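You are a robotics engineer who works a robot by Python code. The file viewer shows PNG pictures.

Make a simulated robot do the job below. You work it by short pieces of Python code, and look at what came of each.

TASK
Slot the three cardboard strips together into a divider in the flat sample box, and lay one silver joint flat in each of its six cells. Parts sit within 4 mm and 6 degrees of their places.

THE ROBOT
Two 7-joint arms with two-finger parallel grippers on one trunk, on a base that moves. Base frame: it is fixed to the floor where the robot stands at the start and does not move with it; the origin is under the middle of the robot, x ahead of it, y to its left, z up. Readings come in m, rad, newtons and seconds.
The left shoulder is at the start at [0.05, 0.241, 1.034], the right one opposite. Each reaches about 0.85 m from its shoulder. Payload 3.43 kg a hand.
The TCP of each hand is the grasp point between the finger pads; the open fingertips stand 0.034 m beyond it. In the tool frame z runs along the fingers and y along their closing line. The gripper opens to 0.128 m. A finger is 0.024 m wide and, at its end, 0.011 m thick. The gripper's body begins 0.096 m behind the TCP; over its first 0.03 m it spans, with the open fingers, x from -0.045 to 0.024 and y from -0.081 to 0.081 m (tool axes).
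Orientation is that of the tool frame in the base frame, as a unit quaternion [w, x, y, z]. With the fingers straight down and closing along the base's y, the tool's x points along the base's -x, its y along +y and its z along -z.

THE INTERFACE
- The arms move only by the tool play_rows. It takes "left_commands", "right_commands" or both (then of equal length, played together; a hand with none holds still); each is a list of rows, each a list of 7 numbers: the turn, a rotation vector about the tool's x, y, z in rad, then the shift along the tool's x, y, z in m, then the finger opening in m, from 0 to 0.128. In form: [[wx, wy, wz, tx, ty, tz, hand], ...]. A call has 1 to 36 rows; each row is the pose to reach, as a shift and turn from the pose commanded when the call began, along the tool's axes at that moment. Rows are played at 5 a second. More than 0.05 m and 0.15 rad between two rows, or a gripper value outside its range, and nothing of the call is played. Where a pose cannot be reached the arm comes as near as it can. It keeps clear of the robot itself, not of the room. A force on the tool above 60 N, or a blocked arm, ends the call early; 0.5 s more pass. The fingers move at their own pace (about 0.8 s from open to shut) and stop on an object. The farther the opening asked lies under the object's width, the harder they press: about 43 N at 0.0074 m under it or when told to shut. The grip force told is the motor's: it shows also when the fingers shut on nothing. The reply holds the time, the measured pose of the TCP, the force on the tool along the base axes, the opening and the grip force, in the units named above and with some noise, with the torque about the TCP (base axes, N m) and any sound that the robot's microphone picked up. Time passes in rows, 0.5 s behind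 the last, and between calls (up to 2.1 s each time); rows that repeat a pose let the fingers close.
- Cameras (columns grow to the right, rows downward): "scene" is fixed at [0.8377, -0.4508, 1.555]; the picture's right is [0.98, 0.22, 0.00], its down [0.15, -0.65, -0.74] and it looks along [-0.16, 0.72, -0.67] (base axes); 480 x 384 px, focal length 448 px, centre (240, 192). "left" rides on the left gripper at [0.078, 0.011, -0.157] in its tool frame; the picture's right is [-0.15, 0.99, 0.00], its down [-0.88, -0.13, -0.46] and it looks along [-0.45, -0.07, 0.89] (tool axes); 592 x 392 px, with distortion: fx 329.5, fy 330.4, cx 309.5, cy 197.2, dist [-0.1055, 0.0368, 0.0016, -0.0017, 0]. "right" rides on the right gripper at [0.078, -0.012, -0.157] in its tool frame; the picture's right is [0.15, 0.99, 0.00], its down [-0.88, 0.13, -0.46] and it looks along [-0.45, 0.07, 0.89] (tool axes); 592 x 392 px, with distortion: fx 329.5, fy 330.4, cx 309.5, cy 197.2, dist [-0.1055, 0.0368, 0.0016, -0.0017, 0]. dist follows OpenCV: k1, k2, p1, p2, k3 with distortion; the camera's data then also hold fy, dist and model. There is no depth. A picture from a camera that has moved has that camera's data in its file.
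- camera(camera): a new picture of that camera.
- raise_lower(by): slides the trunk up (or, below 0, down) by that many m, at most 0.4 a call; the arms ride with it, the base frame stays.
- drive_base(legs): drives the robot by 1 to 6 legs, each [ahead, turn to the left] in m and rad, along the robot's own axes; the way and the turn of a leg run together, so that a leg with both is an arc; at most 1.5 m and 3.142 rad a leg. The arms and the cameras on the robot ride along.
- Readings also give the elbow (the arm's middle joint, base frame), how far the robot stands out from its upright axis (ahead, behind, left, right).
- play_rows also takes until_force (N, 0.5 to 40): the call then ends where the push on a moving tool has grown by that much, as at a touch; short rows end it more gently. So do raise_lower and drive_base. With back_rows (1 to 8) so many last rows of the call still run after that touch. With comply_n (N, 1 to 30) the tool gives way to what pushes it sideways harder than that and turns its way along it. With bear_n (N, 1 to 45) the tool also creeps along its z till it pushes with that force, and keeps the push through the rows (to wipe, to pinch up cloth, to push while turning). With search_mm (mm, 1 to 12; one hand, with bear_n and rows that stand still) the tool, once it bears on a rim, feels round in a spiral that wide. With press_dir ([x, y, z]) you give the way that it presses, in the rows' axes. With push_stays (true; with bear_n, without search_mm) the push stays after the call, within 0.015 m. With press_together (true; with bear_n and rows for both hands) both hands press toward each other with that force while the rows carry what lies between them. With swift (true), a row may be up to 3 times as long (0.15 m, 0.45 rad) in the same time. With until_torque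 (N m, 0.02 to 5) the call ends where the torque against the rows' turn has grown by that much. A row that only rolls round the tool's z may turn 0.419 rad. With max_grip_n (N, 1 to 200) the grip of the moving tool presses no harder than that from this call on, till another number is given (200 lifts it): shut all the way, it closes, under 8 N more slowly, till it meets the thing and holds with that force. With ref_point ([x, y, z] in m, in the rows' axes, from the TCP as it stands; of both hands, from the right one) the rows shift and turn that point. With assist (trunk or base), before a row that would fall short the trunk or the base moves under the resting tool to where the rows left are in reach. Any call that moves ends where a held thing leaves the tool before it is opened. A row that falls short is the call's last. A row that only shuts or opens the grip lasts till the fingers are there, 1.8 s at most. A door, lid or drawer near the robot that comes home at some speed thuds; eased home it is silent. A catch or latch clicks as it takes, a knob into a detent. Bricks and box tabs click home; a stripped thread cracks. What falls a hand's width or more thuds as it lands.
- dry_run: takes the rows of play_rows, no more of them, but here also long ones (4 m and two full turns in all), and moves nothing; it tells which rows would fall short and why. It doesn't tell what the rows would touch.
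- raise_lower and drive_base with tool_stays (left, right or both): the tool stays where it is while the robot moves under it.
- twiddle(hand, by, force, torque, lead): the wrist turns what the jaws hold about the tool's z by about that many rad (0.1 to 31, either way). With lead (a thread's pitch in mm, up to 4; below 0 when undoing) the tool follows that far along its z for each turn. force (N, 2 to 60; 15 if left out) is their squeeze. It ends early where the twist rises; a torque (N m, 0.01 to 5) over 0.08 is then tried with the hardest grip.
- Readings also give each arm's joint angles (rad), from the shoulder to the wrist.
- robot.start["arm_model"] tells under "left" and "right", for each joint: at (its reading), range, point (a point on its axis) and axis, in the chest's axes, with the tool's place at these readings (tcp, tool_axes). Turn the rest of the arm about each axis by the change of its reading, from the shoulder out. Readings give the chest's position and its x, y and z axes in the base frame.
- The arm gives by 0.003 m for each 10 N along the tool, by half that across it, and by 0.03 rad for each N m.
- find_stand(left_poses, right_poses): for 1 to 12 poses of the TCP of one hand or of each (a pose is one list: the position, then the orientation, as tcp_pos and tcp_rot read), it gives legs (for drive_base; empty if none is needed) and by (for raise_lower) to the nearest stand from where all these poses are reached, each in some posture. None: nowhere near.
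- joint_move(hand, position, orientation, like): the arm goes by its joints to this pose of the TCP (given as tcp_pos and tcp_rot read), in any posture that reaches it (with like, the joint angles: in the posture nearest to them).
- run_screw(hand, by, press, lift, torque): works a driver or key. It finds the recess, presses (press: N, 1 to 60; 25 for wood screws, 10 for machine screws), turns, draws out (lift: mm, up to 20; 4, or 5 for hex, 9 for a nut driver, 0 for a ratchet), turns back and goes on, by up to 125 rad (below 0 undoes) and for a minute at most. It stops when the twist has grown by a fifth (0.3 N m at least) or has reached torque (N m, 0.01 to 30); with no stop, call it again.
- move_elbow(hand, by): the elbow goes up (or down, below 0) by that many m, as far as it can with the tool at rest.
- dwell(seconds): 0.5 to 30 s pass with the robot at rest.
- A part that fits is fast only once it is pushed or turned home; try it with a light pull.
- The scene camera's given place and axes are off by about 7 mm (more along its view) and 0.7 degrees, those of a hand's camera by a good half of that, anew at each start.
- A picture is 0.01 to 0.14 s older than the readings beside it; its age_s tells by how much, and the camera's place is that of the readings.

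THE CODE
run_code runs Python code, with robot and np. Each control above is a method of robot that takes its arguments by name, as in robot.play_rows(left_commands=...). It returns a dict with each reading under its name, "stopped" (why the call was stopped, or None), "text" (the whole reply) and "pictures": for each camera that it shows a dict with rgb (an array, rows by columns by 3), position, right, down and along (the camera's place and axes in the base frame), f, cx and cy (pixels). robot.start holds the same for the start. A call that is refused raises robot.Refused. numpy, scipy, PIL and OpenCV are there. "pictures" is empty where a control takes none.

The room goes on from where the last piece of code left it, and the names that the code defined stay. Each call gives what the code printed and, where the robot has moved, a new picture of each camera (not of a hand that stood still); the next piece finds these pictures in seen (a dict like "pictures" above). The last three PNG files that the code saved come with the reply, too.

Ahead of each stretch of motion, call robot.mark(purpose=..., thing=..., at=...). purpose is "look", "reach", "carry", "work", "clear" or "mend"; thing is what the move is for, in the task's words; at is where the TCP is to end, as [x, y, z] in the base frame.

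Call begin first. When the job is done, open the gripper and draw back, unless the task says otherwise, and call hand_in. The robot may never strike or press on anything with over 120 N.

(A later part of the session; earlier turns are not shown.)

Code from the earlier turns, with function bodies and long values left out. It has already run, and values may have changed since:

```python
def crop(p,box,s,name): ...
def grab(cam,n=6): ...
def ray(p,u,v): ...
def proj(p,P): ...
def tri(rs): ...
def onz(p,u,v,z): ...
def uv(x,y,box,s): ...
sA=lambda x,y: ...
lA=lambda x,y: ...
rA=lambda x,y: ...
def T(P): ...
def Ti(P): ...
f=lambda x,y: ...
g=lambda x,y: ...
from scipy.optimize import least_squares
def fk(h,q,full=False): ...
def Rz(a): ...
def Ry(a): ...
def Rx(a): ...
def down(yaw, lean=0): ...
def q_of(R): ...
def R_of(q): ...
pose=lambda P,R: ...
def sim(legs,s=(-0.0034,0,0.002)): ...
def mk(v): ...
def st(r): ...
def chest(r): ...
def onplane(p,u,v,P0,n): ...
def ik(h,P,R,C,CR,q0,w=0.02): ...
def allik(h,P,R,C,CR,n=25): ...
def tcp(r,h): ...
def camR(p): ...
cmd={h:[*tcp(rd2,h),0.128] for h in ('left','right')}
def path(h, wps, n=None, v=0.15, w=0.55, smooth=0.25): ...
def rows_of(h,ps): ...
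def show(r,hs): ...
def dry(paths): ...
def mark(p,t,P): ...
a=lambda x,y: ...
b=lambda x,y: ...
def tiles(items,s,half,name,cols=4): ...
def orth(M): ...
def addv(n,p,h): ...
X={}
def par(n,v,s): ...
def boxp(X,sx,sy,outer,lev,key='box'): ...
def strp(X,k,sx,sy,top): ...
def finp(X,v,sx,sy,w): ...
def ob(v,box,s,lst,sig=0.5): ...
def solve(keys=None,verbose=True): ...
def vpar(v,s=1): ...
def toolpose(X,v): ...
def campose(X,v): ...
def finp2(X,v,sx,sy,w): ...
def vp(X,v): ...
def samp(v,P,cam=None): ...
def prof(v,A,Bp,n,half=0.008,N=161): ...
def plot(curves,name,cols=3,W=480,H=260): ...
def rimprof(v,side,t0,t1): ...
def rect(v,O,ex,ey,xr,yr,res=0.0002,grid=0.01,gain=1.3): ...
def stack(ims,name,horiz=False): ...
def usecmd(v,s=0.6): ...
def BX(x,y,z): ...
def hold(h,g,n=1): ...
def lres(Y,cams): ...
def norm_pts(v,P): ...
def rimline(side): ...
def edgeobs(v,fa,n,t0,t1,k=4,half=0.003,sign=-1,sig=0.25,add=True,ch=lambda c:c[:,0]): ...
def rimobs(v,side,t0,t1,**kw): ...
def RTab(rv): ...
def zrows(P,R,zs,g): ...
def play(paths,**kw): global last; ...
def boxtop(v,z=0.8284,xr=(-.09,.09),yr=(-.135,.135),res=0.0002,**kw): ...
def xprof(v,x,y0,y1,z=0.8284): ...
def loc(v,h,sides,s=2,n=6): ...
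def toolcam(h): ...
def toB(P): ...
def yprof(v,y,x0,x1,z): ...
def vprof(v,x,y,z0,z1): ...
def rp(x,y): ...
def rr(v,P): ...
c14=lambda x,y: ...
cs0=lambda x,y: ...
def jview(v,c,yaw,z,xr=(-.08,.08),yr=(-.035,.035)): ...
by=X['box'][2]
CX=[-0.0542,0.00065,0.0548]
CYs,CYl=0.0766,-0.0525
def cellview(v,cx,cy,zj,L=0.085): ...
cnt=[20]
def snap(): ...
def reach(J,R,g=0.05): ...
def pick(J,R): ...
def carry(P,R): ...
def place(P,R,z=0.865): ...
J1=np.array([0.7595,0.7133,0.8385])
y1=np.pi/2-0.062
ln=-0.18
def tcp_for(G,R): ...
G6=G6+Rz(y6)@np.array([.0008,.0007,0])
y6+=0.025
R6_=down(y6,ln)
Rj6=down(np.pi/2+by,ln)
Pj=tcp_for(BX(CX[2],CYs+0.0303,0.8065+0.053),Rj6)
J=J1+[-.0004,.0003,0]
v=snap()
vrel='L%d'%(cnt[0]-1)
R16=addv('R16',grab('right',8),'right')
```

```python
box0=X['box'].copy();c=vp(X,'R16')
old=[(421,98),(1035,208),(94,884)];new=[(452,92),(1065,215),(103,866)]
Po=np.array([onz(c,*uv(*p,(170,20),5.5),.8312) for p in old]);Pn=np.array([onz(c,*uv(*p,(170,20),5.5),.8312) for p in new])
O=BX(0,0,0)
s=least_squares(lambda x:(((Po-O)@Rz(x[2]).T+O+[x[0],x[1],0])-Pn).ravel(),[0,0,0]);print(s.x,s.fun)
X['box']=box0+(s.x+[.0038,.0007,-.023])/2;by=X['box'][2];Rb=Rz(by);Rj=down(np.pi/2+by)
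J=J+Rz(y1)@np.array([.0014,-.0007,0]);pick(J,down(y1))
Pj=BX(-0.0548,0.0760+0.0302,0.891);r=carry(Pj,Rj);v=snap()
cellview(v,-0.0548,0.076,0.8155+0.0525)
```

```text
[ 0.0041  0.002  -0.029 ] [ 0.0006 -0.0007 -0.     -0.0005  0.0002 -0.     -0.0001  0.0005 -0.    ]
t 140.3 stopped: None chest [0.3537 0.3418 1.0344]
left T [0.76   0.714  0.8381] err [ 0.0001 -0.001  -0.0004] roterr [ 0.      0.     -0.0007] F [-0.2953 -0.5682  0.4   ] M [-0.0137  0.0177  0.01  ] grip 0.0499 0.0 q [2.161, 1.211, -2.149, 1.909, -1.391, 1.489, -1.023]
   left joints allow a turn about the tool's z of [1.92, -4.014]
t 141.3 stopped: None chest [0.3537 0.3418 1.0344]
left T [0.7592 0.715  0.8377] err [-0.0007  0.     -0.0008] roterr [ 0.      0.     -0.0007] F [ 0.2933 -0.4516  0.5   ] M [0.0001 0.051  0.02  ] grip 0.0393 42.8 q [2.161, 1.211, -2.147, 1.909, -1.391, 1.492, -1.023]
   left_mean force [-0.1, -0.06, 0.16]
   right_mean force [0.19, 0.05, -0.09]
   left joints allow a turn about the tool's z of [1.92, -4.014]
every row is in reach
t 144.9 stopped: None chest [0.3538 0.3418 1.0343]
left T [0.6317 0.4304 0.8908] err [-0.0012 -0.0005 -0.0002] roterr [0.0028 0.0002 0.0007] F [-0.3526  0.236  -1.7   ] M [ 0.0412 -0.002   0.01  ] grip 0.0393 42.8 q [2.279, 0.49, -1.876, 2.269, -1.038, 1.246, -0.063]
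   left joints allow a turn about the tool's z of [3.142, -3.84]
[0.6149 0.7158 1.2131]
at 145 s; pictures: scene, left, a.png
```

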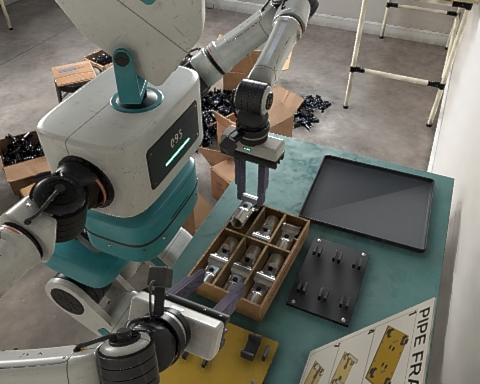

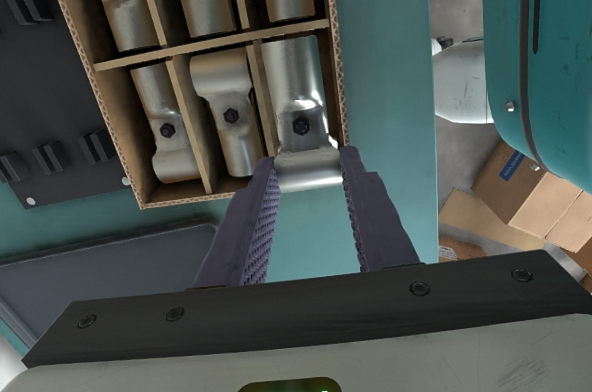

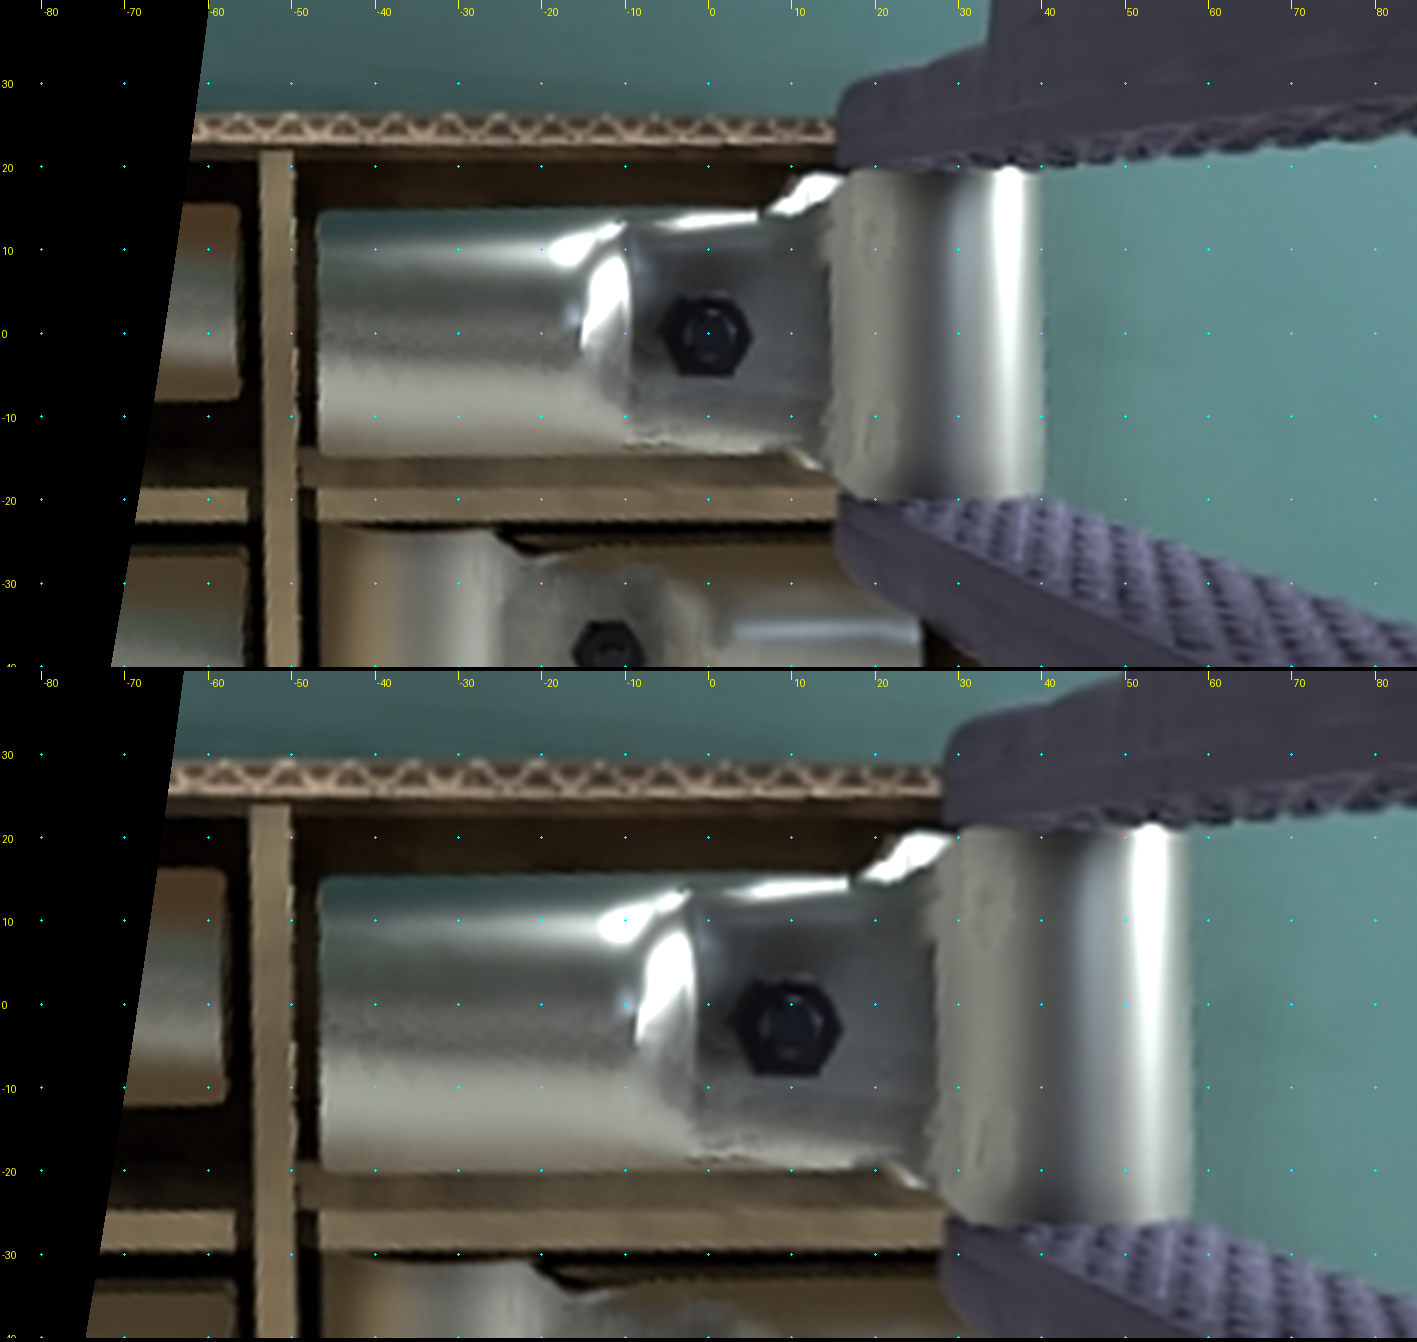

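```python
r=place(Pj+[0,0.0008,0],Rj,0.867);v=snap()
stack([boxtop(v,z=0.816,xr=(-.1,.1),yr=(0,.145),res=.00015)],'a.png');boxtop(v,z=0.8308,xr=(-.1,.1),yr=(0,.145),res=.00015).save('b.png')
```

```text
t 146.7 stopped: None chest [0.3557 0.3419 1.0347]
left T [0.6326 0.4317 0.8656] err [-0.0003  0.     -0.0014] roterr [0.0028 0.0002 0.0007] F [-0.0777  0.3924 -1.1   ] M [-0.0098 -0.0019 -0.02  ] grip 0.0393 42.7 q [2.25, 0.469, -1.934, 2.293, -1.108, 1.185, -0.037]
   left joints allow a turn about the tool's z of [3.142, -4.014]
t 147.4 stopped: None chest [0.3557 0.342  1.0347]
left T [0.6328 0.4313 0.8659] err [-0.0001 -0.0004 -0.0011] roterr [ 0.0015 -0.0013 -0.0021] F [ 0.0174 -1.1179  0.    ] M [-0.0392 -0.0078  0.01  ] grip 0.0501 0.0 q [2.25, 0.469, -1.934, 2.293, -1.107, 1.187, -0.037]
   left_mean force [0.31, 0.24, -0.65]
   right_mean force [-0.3, -0.32, -0.05]
   left joints allow a turn about the tool's z of [3.142, -4.014]
at 147 s; pictures: scene, left, a.png, b.png
```

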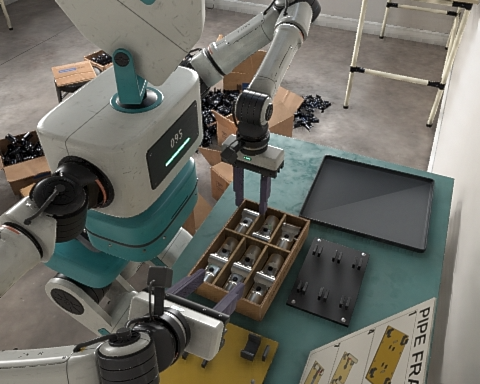

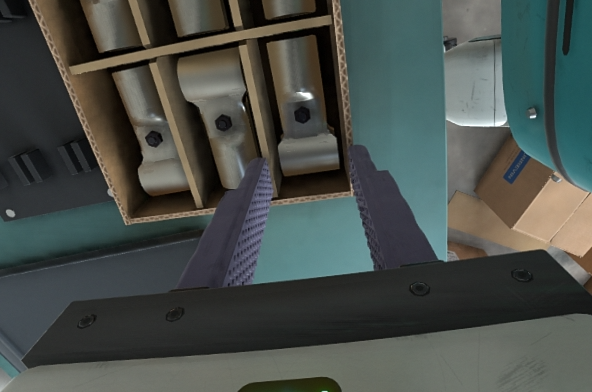

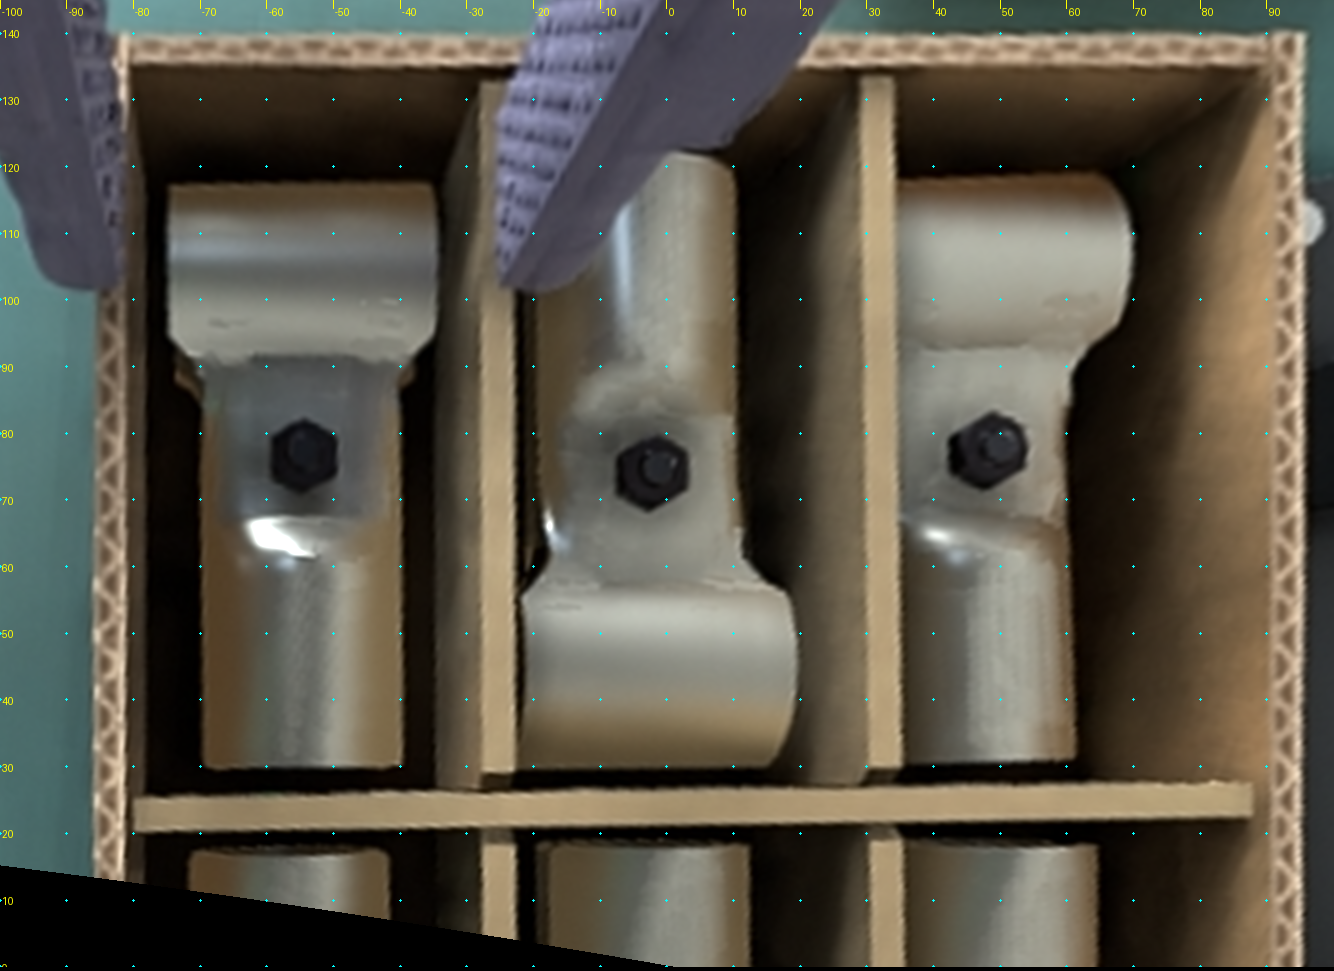

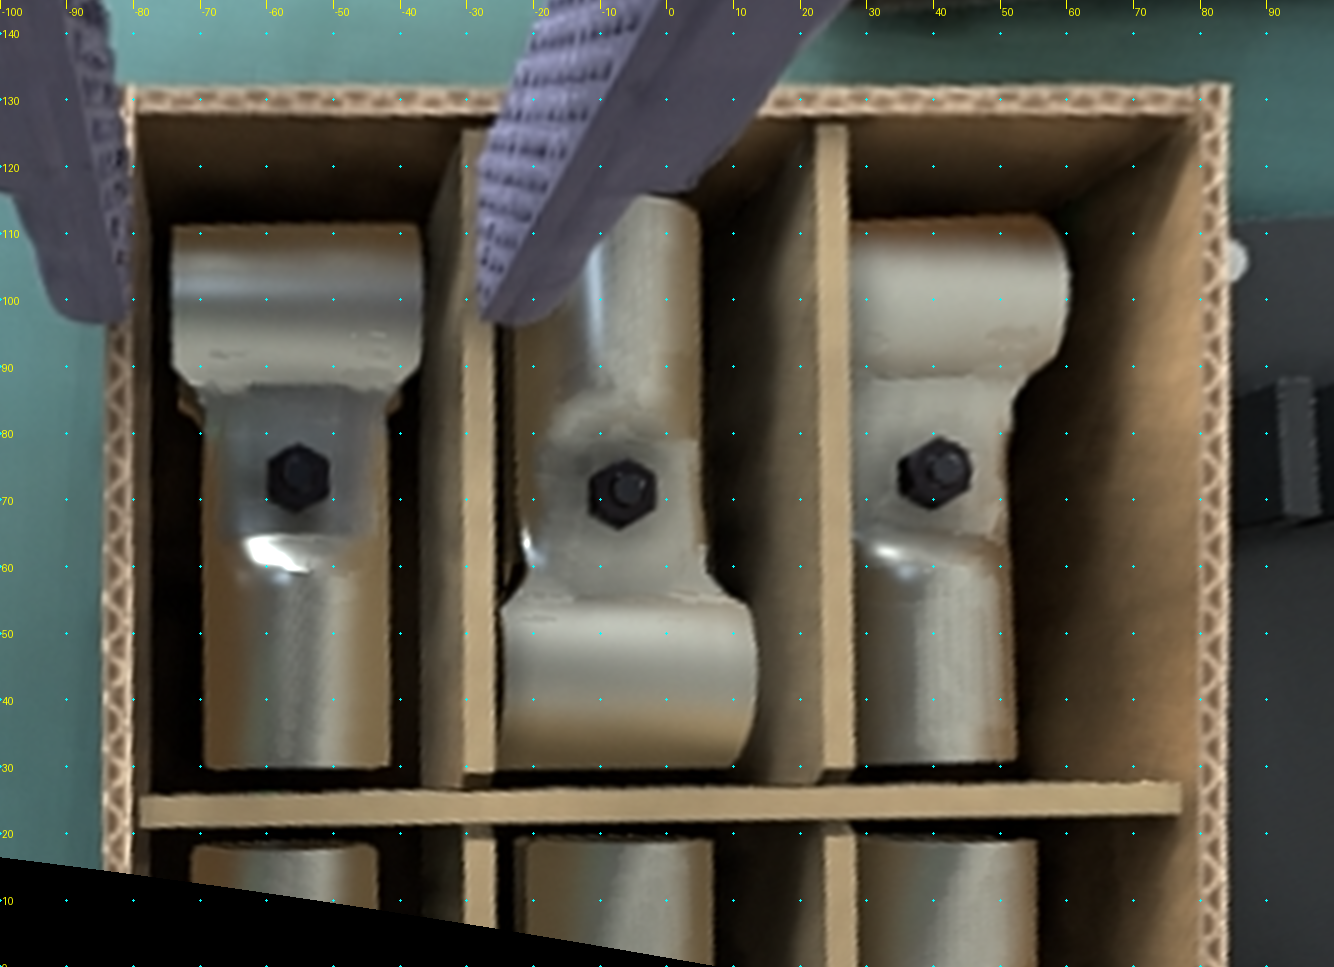

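```python
P0=T(cmd['left'][0]);Pm=BX(0.0495,0.107,0.856)
mark('mend','silver joint',BX(0.0545,0.107,0.85))
ps=path('left',[([P0[0],P0[1],0.89],Rj,0.01),([Pm[0],Pm[1],0.89],Rj,0.01),(Pm,Rj,0.01)],v=0.09,smooth=0.18);dry({'left':ps})
r=play({'left':ps})
r=play({'left':zrows(Pm,Rj,np.arange(0.8545,0.8425,-0.0012),0.01)},until_force=2.5)
v=snap();cellview(v,0.0545,0.076,0.816)
```

```text
every row is in reach
t 150.0 stopped: None chest [0.3557 0.3419 1.0344]
left T [0.7365 0.4253 0.8541] err [-0.0005  0.0003 -0.0019] roterr [ 0.0015 -0.0013 -0.0021] F [-0.5109 -0.5089 -0.7   ] M [0.0196 0.0039 0.02  ] grip 0.0094 0.1 q [2.112, 0.424, -1.983, 1.941, -1.155, 1.258, -0.307]
   left joints allow a turn about the tool's z of [2.793, -3.84]
t 151.9 stopped: stopped in row 7 (left hand): the force on the tool changed by as much as was asked; the commanded pose now lies on the row's line, as far along as the tool got chest [0.3557 0.3419 1.0344]
left T [0.7372 0.4253 0.8502] err [0.0002 0.0002 0.    ] roterr [ 0.0015 -0.0013 -0.0021] F [0.5701 0.7245 1.2   ] M [-0.0059 -0.0216  0.03  ] grip 0.0094 0.0 q [2.103, 0.422, -1.988, 1.946, -1.168, 1.25, -0.302]
   left joints allow a turn about the tool's z of [2.793, -3.84]
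   stopped in row 7 (left hand) the force on the tool changed by as much as was asked; the commanded pose now lies on the row's line, as far along as the tool got
at 152 s; pictures: scene, left, a.png
```

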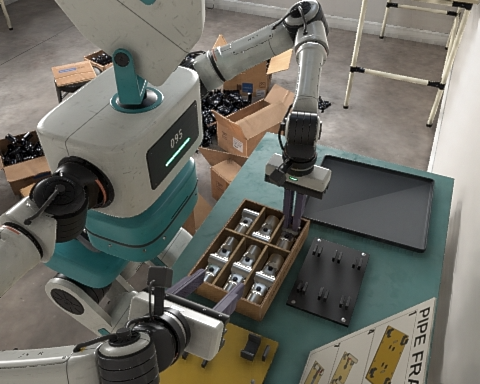

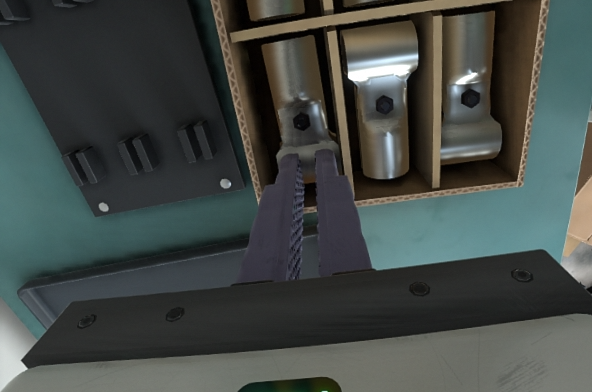

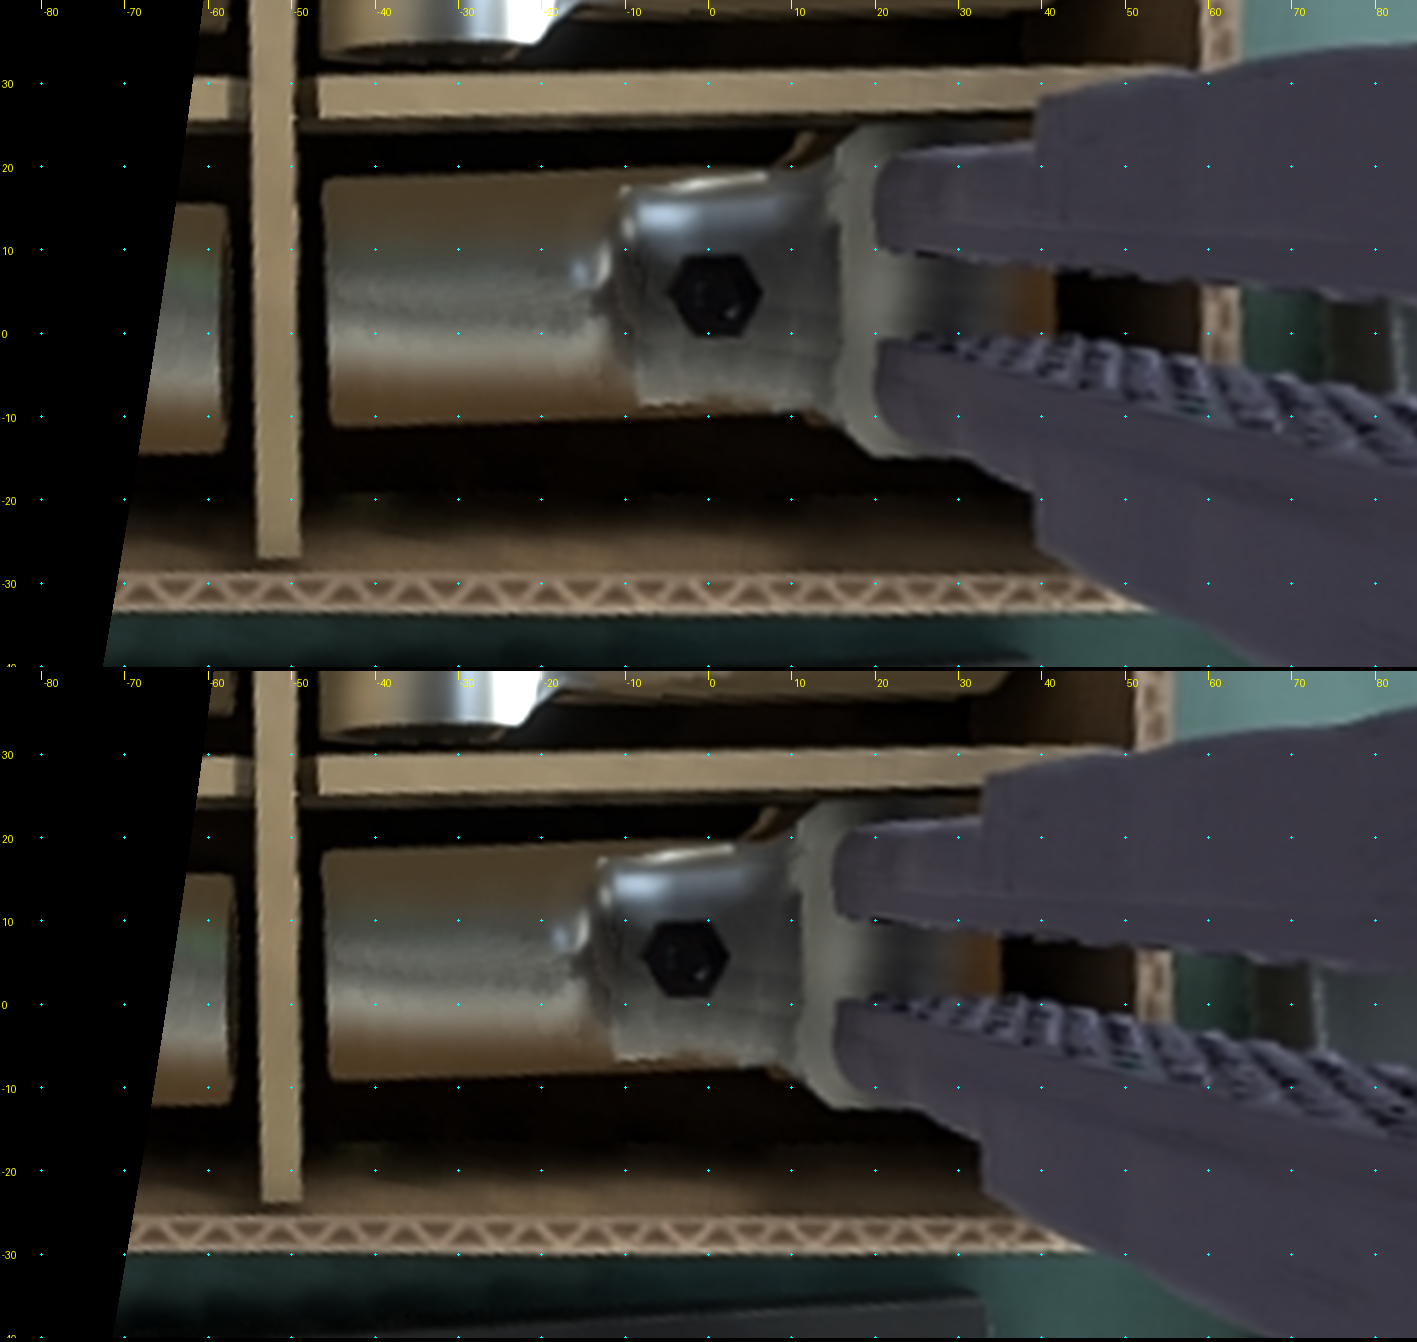

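```python
P0=T(cmd['left'][0])
ps=[(Ti(P0+Rb[:,0]*d),Rj,0.01) for d in [0,0,0.0005,0.0015,0.0027,0.004,0.005,0.0055]]
r=play({'left':ps},bear_n=3)
cmd['left'][0][2]=r['left_tcp_pos'][2]
v=snap();cellview(v,0.0545,0.076,0.816)
```

```text
t 153.8 stopped: None chest [0.3555 0.3418 1.0344]
left T [0.7411 0.4249 0.85  ] err [-0.0014  0.0002 -0.0002] roterr [ 0.      0.     -0.0021] F [-1.6084 -0.1145  2.7   ] M [-0.0215  0.0569 -0.01  ] grip 0.0093 0.2 q [2.094, 0.417, -1.988, 1.923, -1.168, 1.253, -0.318]
   left joints allow a turn about the tool's z of [2.793, -3.84]
at 154 s; pictures: scene, left, a.png
```

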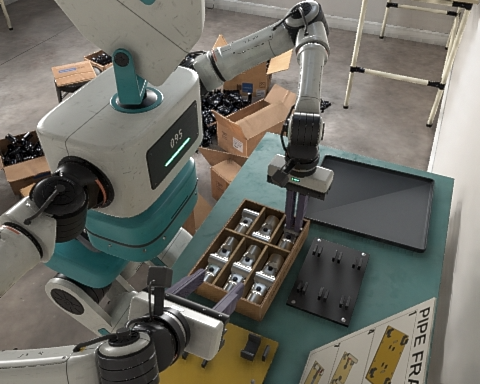

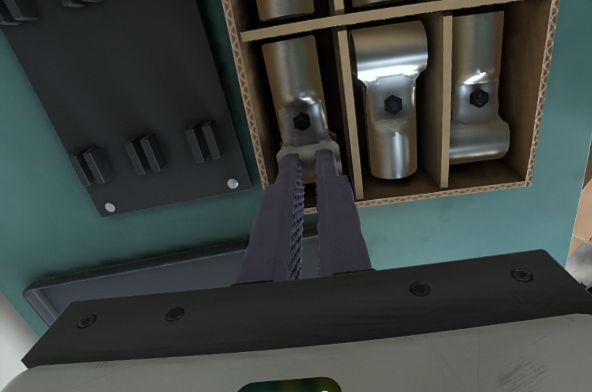

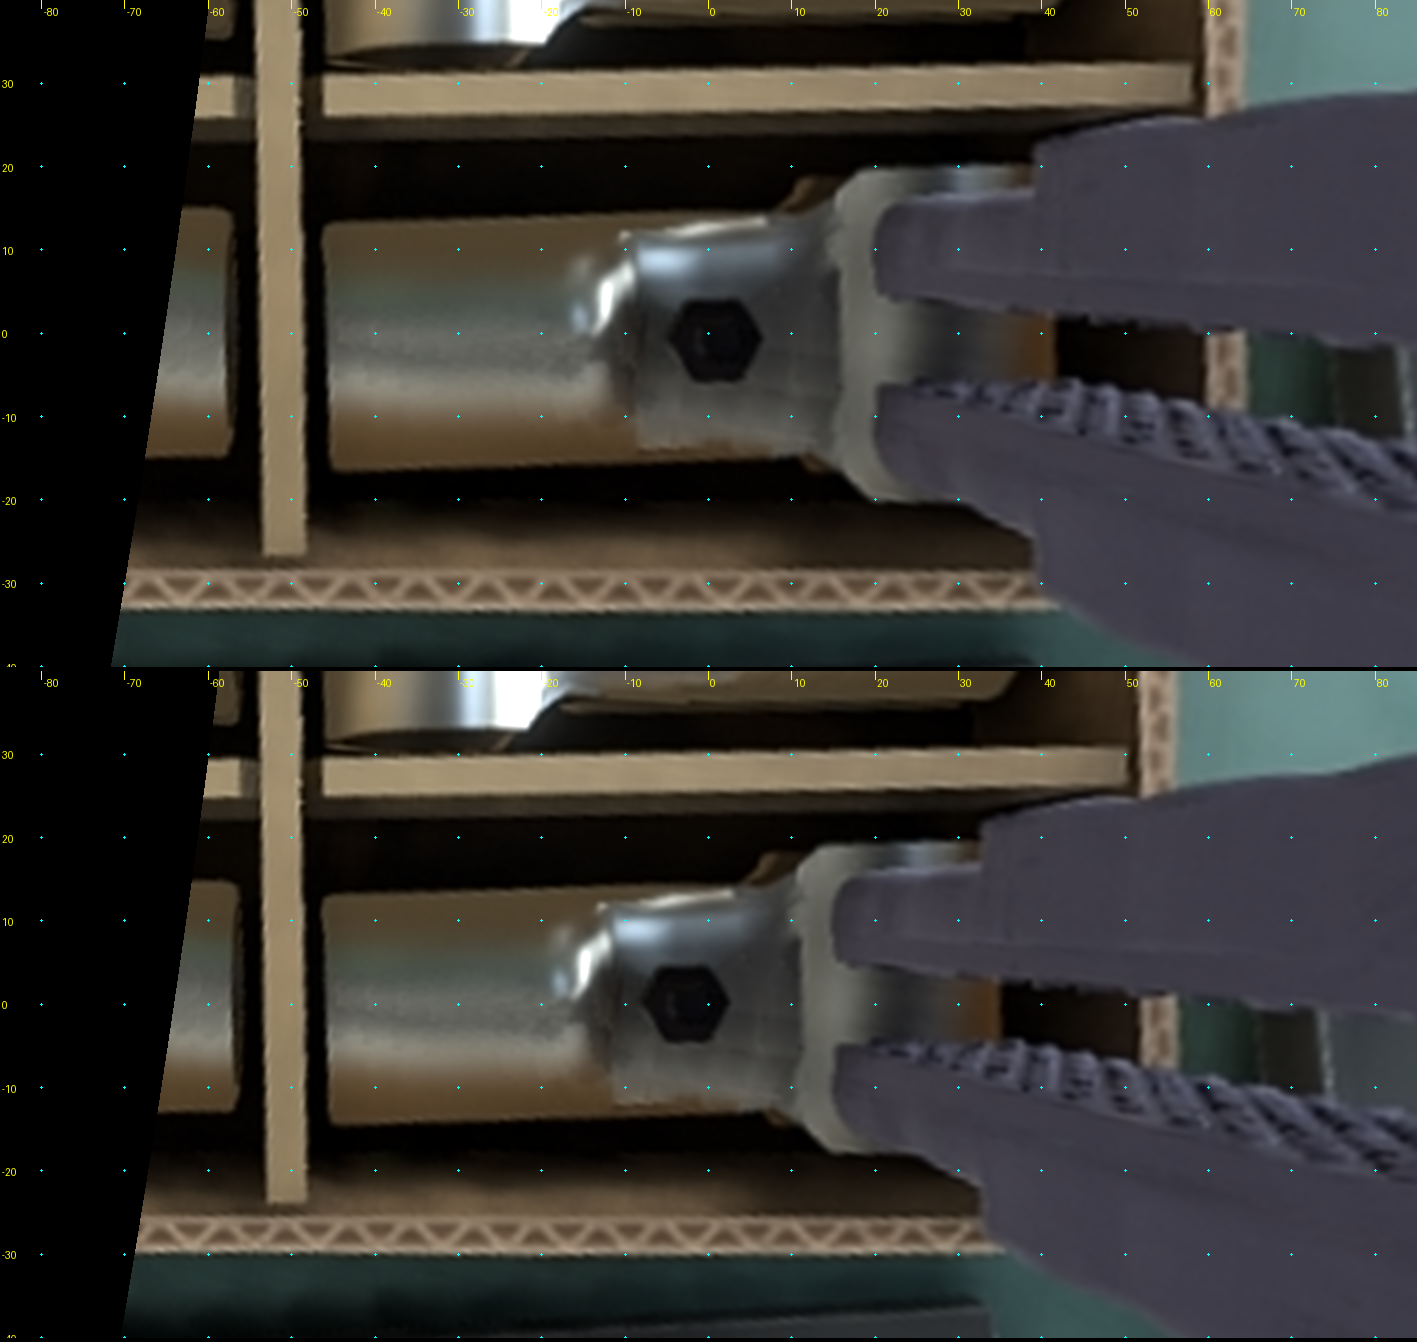

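```python
P0=T(cmd['left'][0]);Pe=[P0[0]-0.02,P0[1]+0.03,1.02]
mark('clear','silver joint',Pe)
pl=path('left',[([P0[0],P0[1],0.90],Rj,0.01),(Pe,down(np.pi/2+by,0.35),0.128)],v=0.12,smooth=0.15)
pr=hold('right',0.128,len(pl));dry({'left':pl,'right':pr})
r=play({'left':pl,'right':pr})
v=snap();R17=addv('R17',grab('right',8),'right');usecmd('R17',2);X['nR17']=X['nR14'].copy()
stack([boxtop(v,z=0.816,xr=(-.1,.1),yr=(-.145,.145),res=.00028),boxtop(v,z=0.8308,xr=(-.1,.1),yr=(-.145,.145),res=.00028)],'a.png',True)
crop(R17,(170,20,400,240),5.5,'b.png')
crop(grab('scene',6),(170,130,460,350),4.5,'c.png')
```

```text
every row is in reach
t 156.2 stopped: None chest [0.3557 0.342  1.0342]
left T [0.7213 0.4543 1.0183] err [-0.0012 -0.0004 -0.0017] roterr [ 0.0062 -0.0016  0.0029] F [ 0.0388 -0.1962  0.6   ] M [0.   0.   0.02] grip 0.128 0.1 q [2.257, 0.773, -1.717, 1.888, -0.831, 1.436, -0.524]
right T [0.7003 0.099  0.9695] err [ 0.0003 -0.001  -0.0005] roterr [ 0.0036 -0.0019  0.0012] F [-1.0586  0.1982  0.4   ] M [-0.0079 -0.0118  0.02  ] grip 0.1276 0.0 q [1.211, 1.62, -1.047, 2.007, -0.513, 1.288, -1.232]
   left joints allow a turn about the tool's z of [2.618, -4.014]
   right joints allow a turn about the tool's z of [4.189, -1.745]
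at 156 s; pictures: scene, right, left, a.png, b.png, c.png
```

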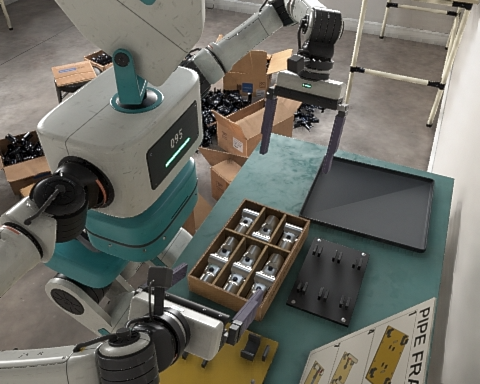

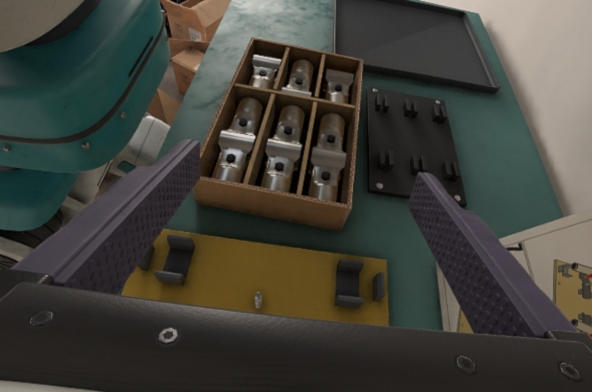

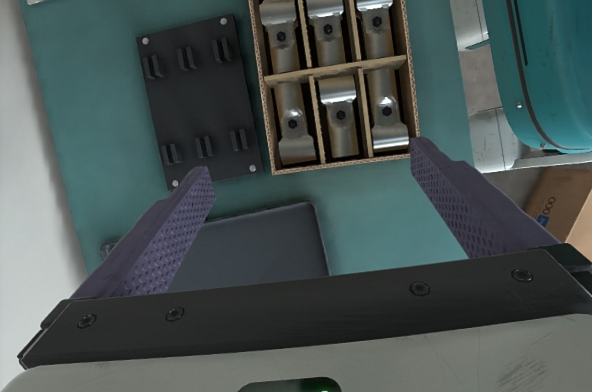

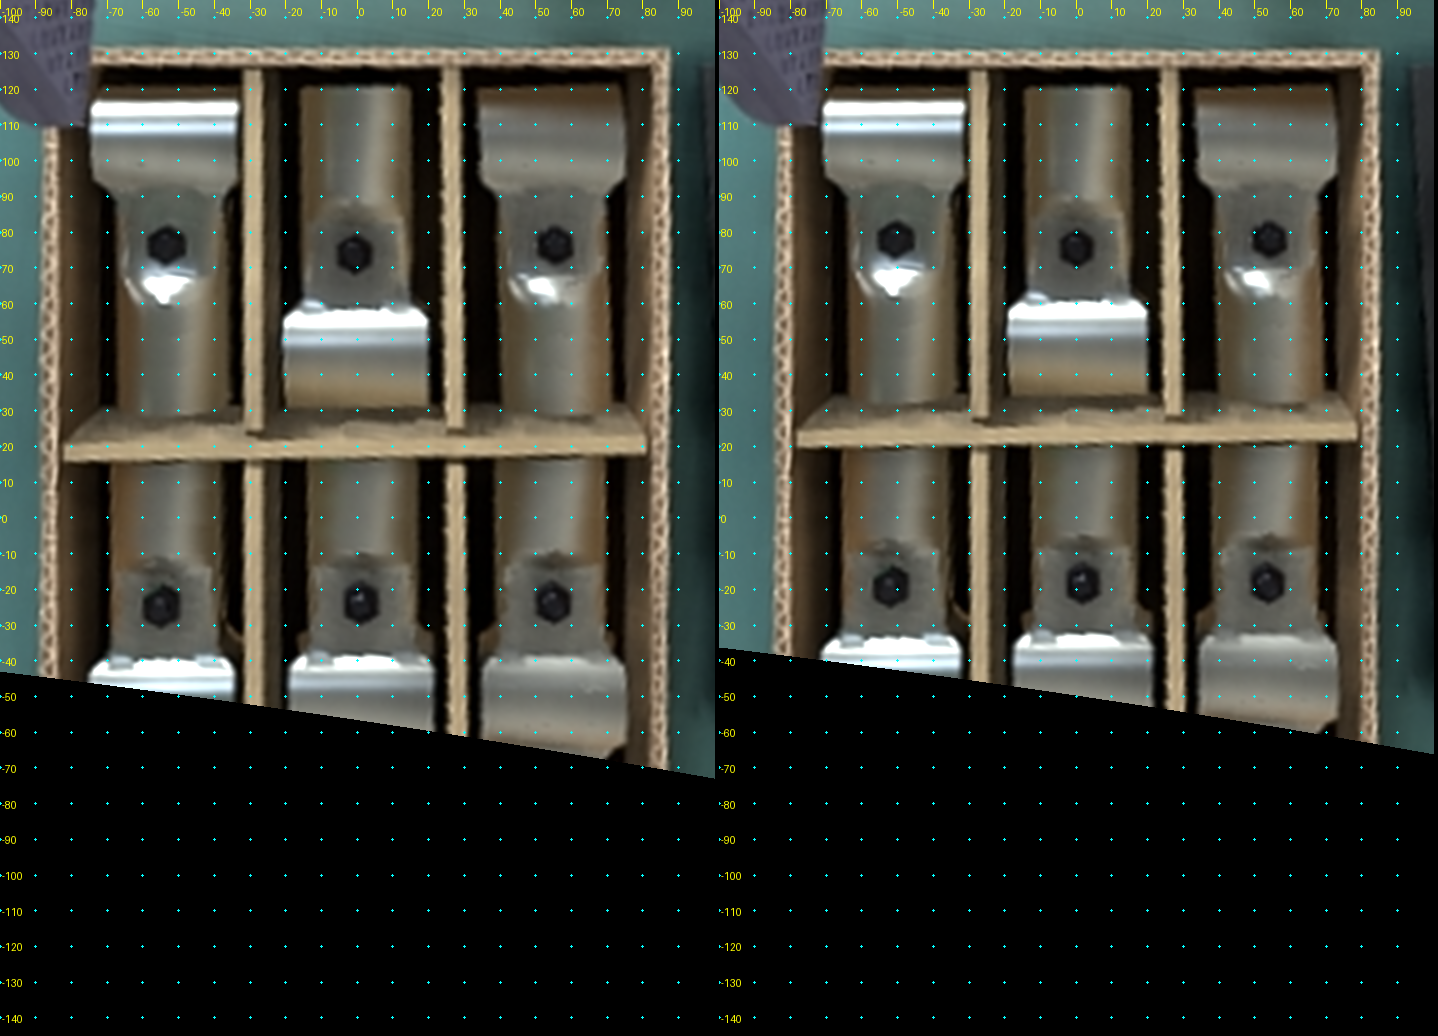

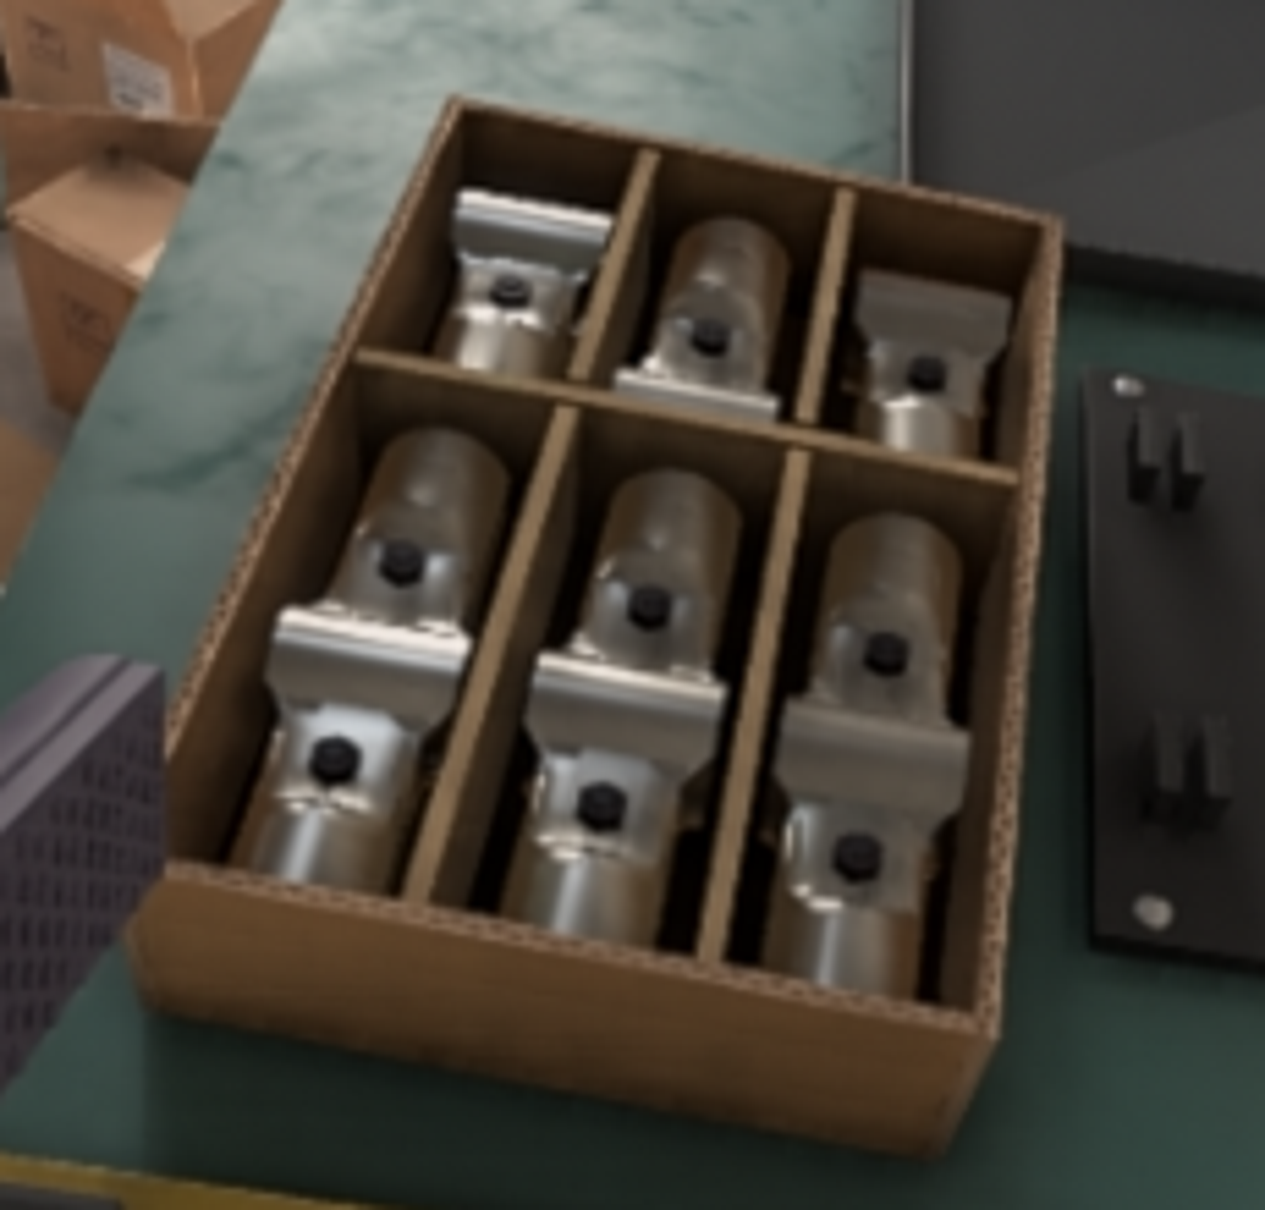

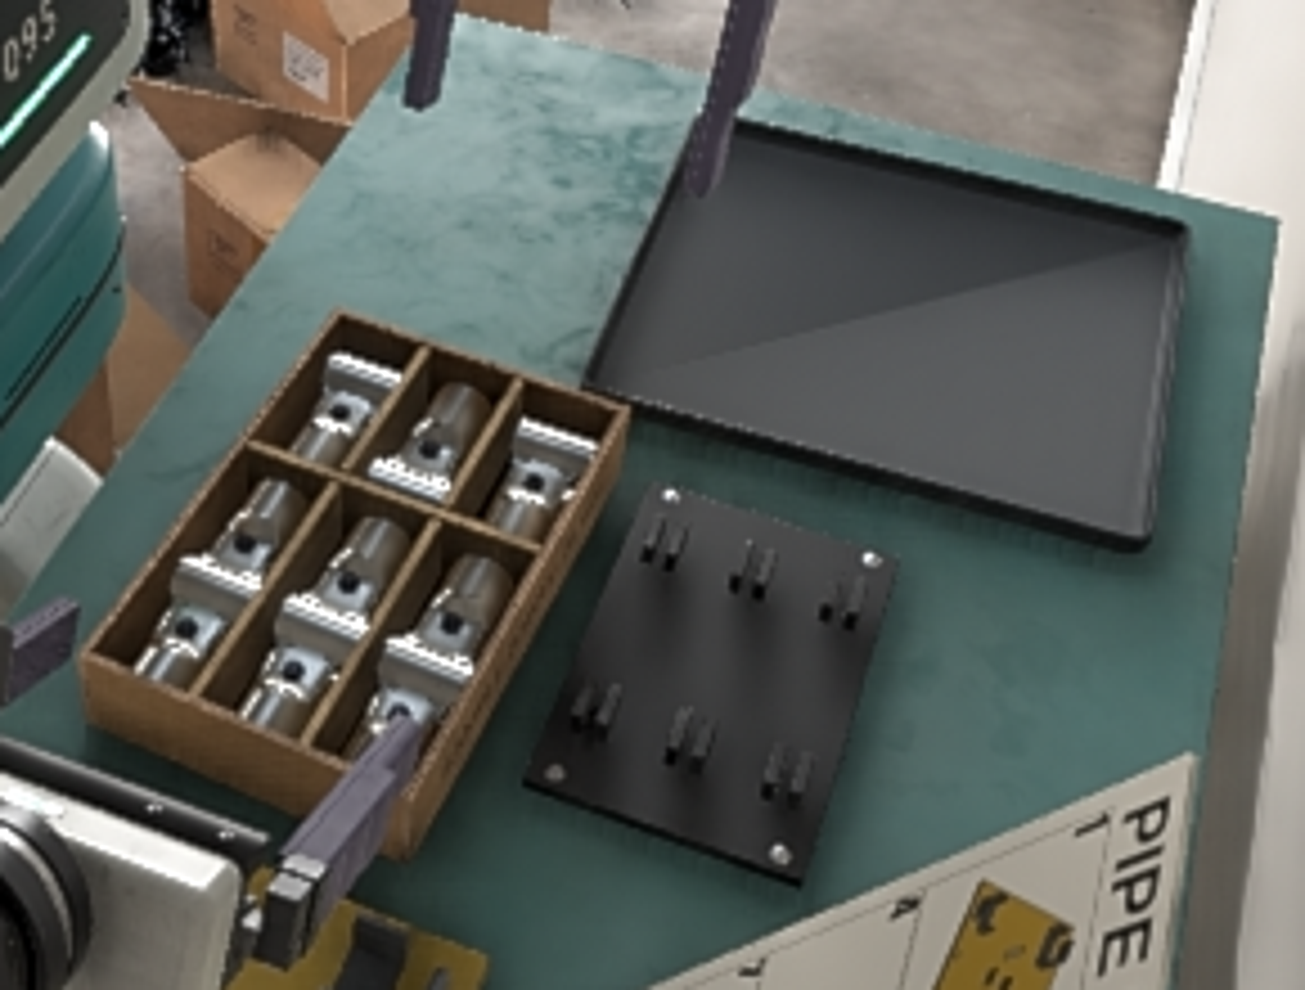

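Request:
hand_in()

```text
Handed in.
```

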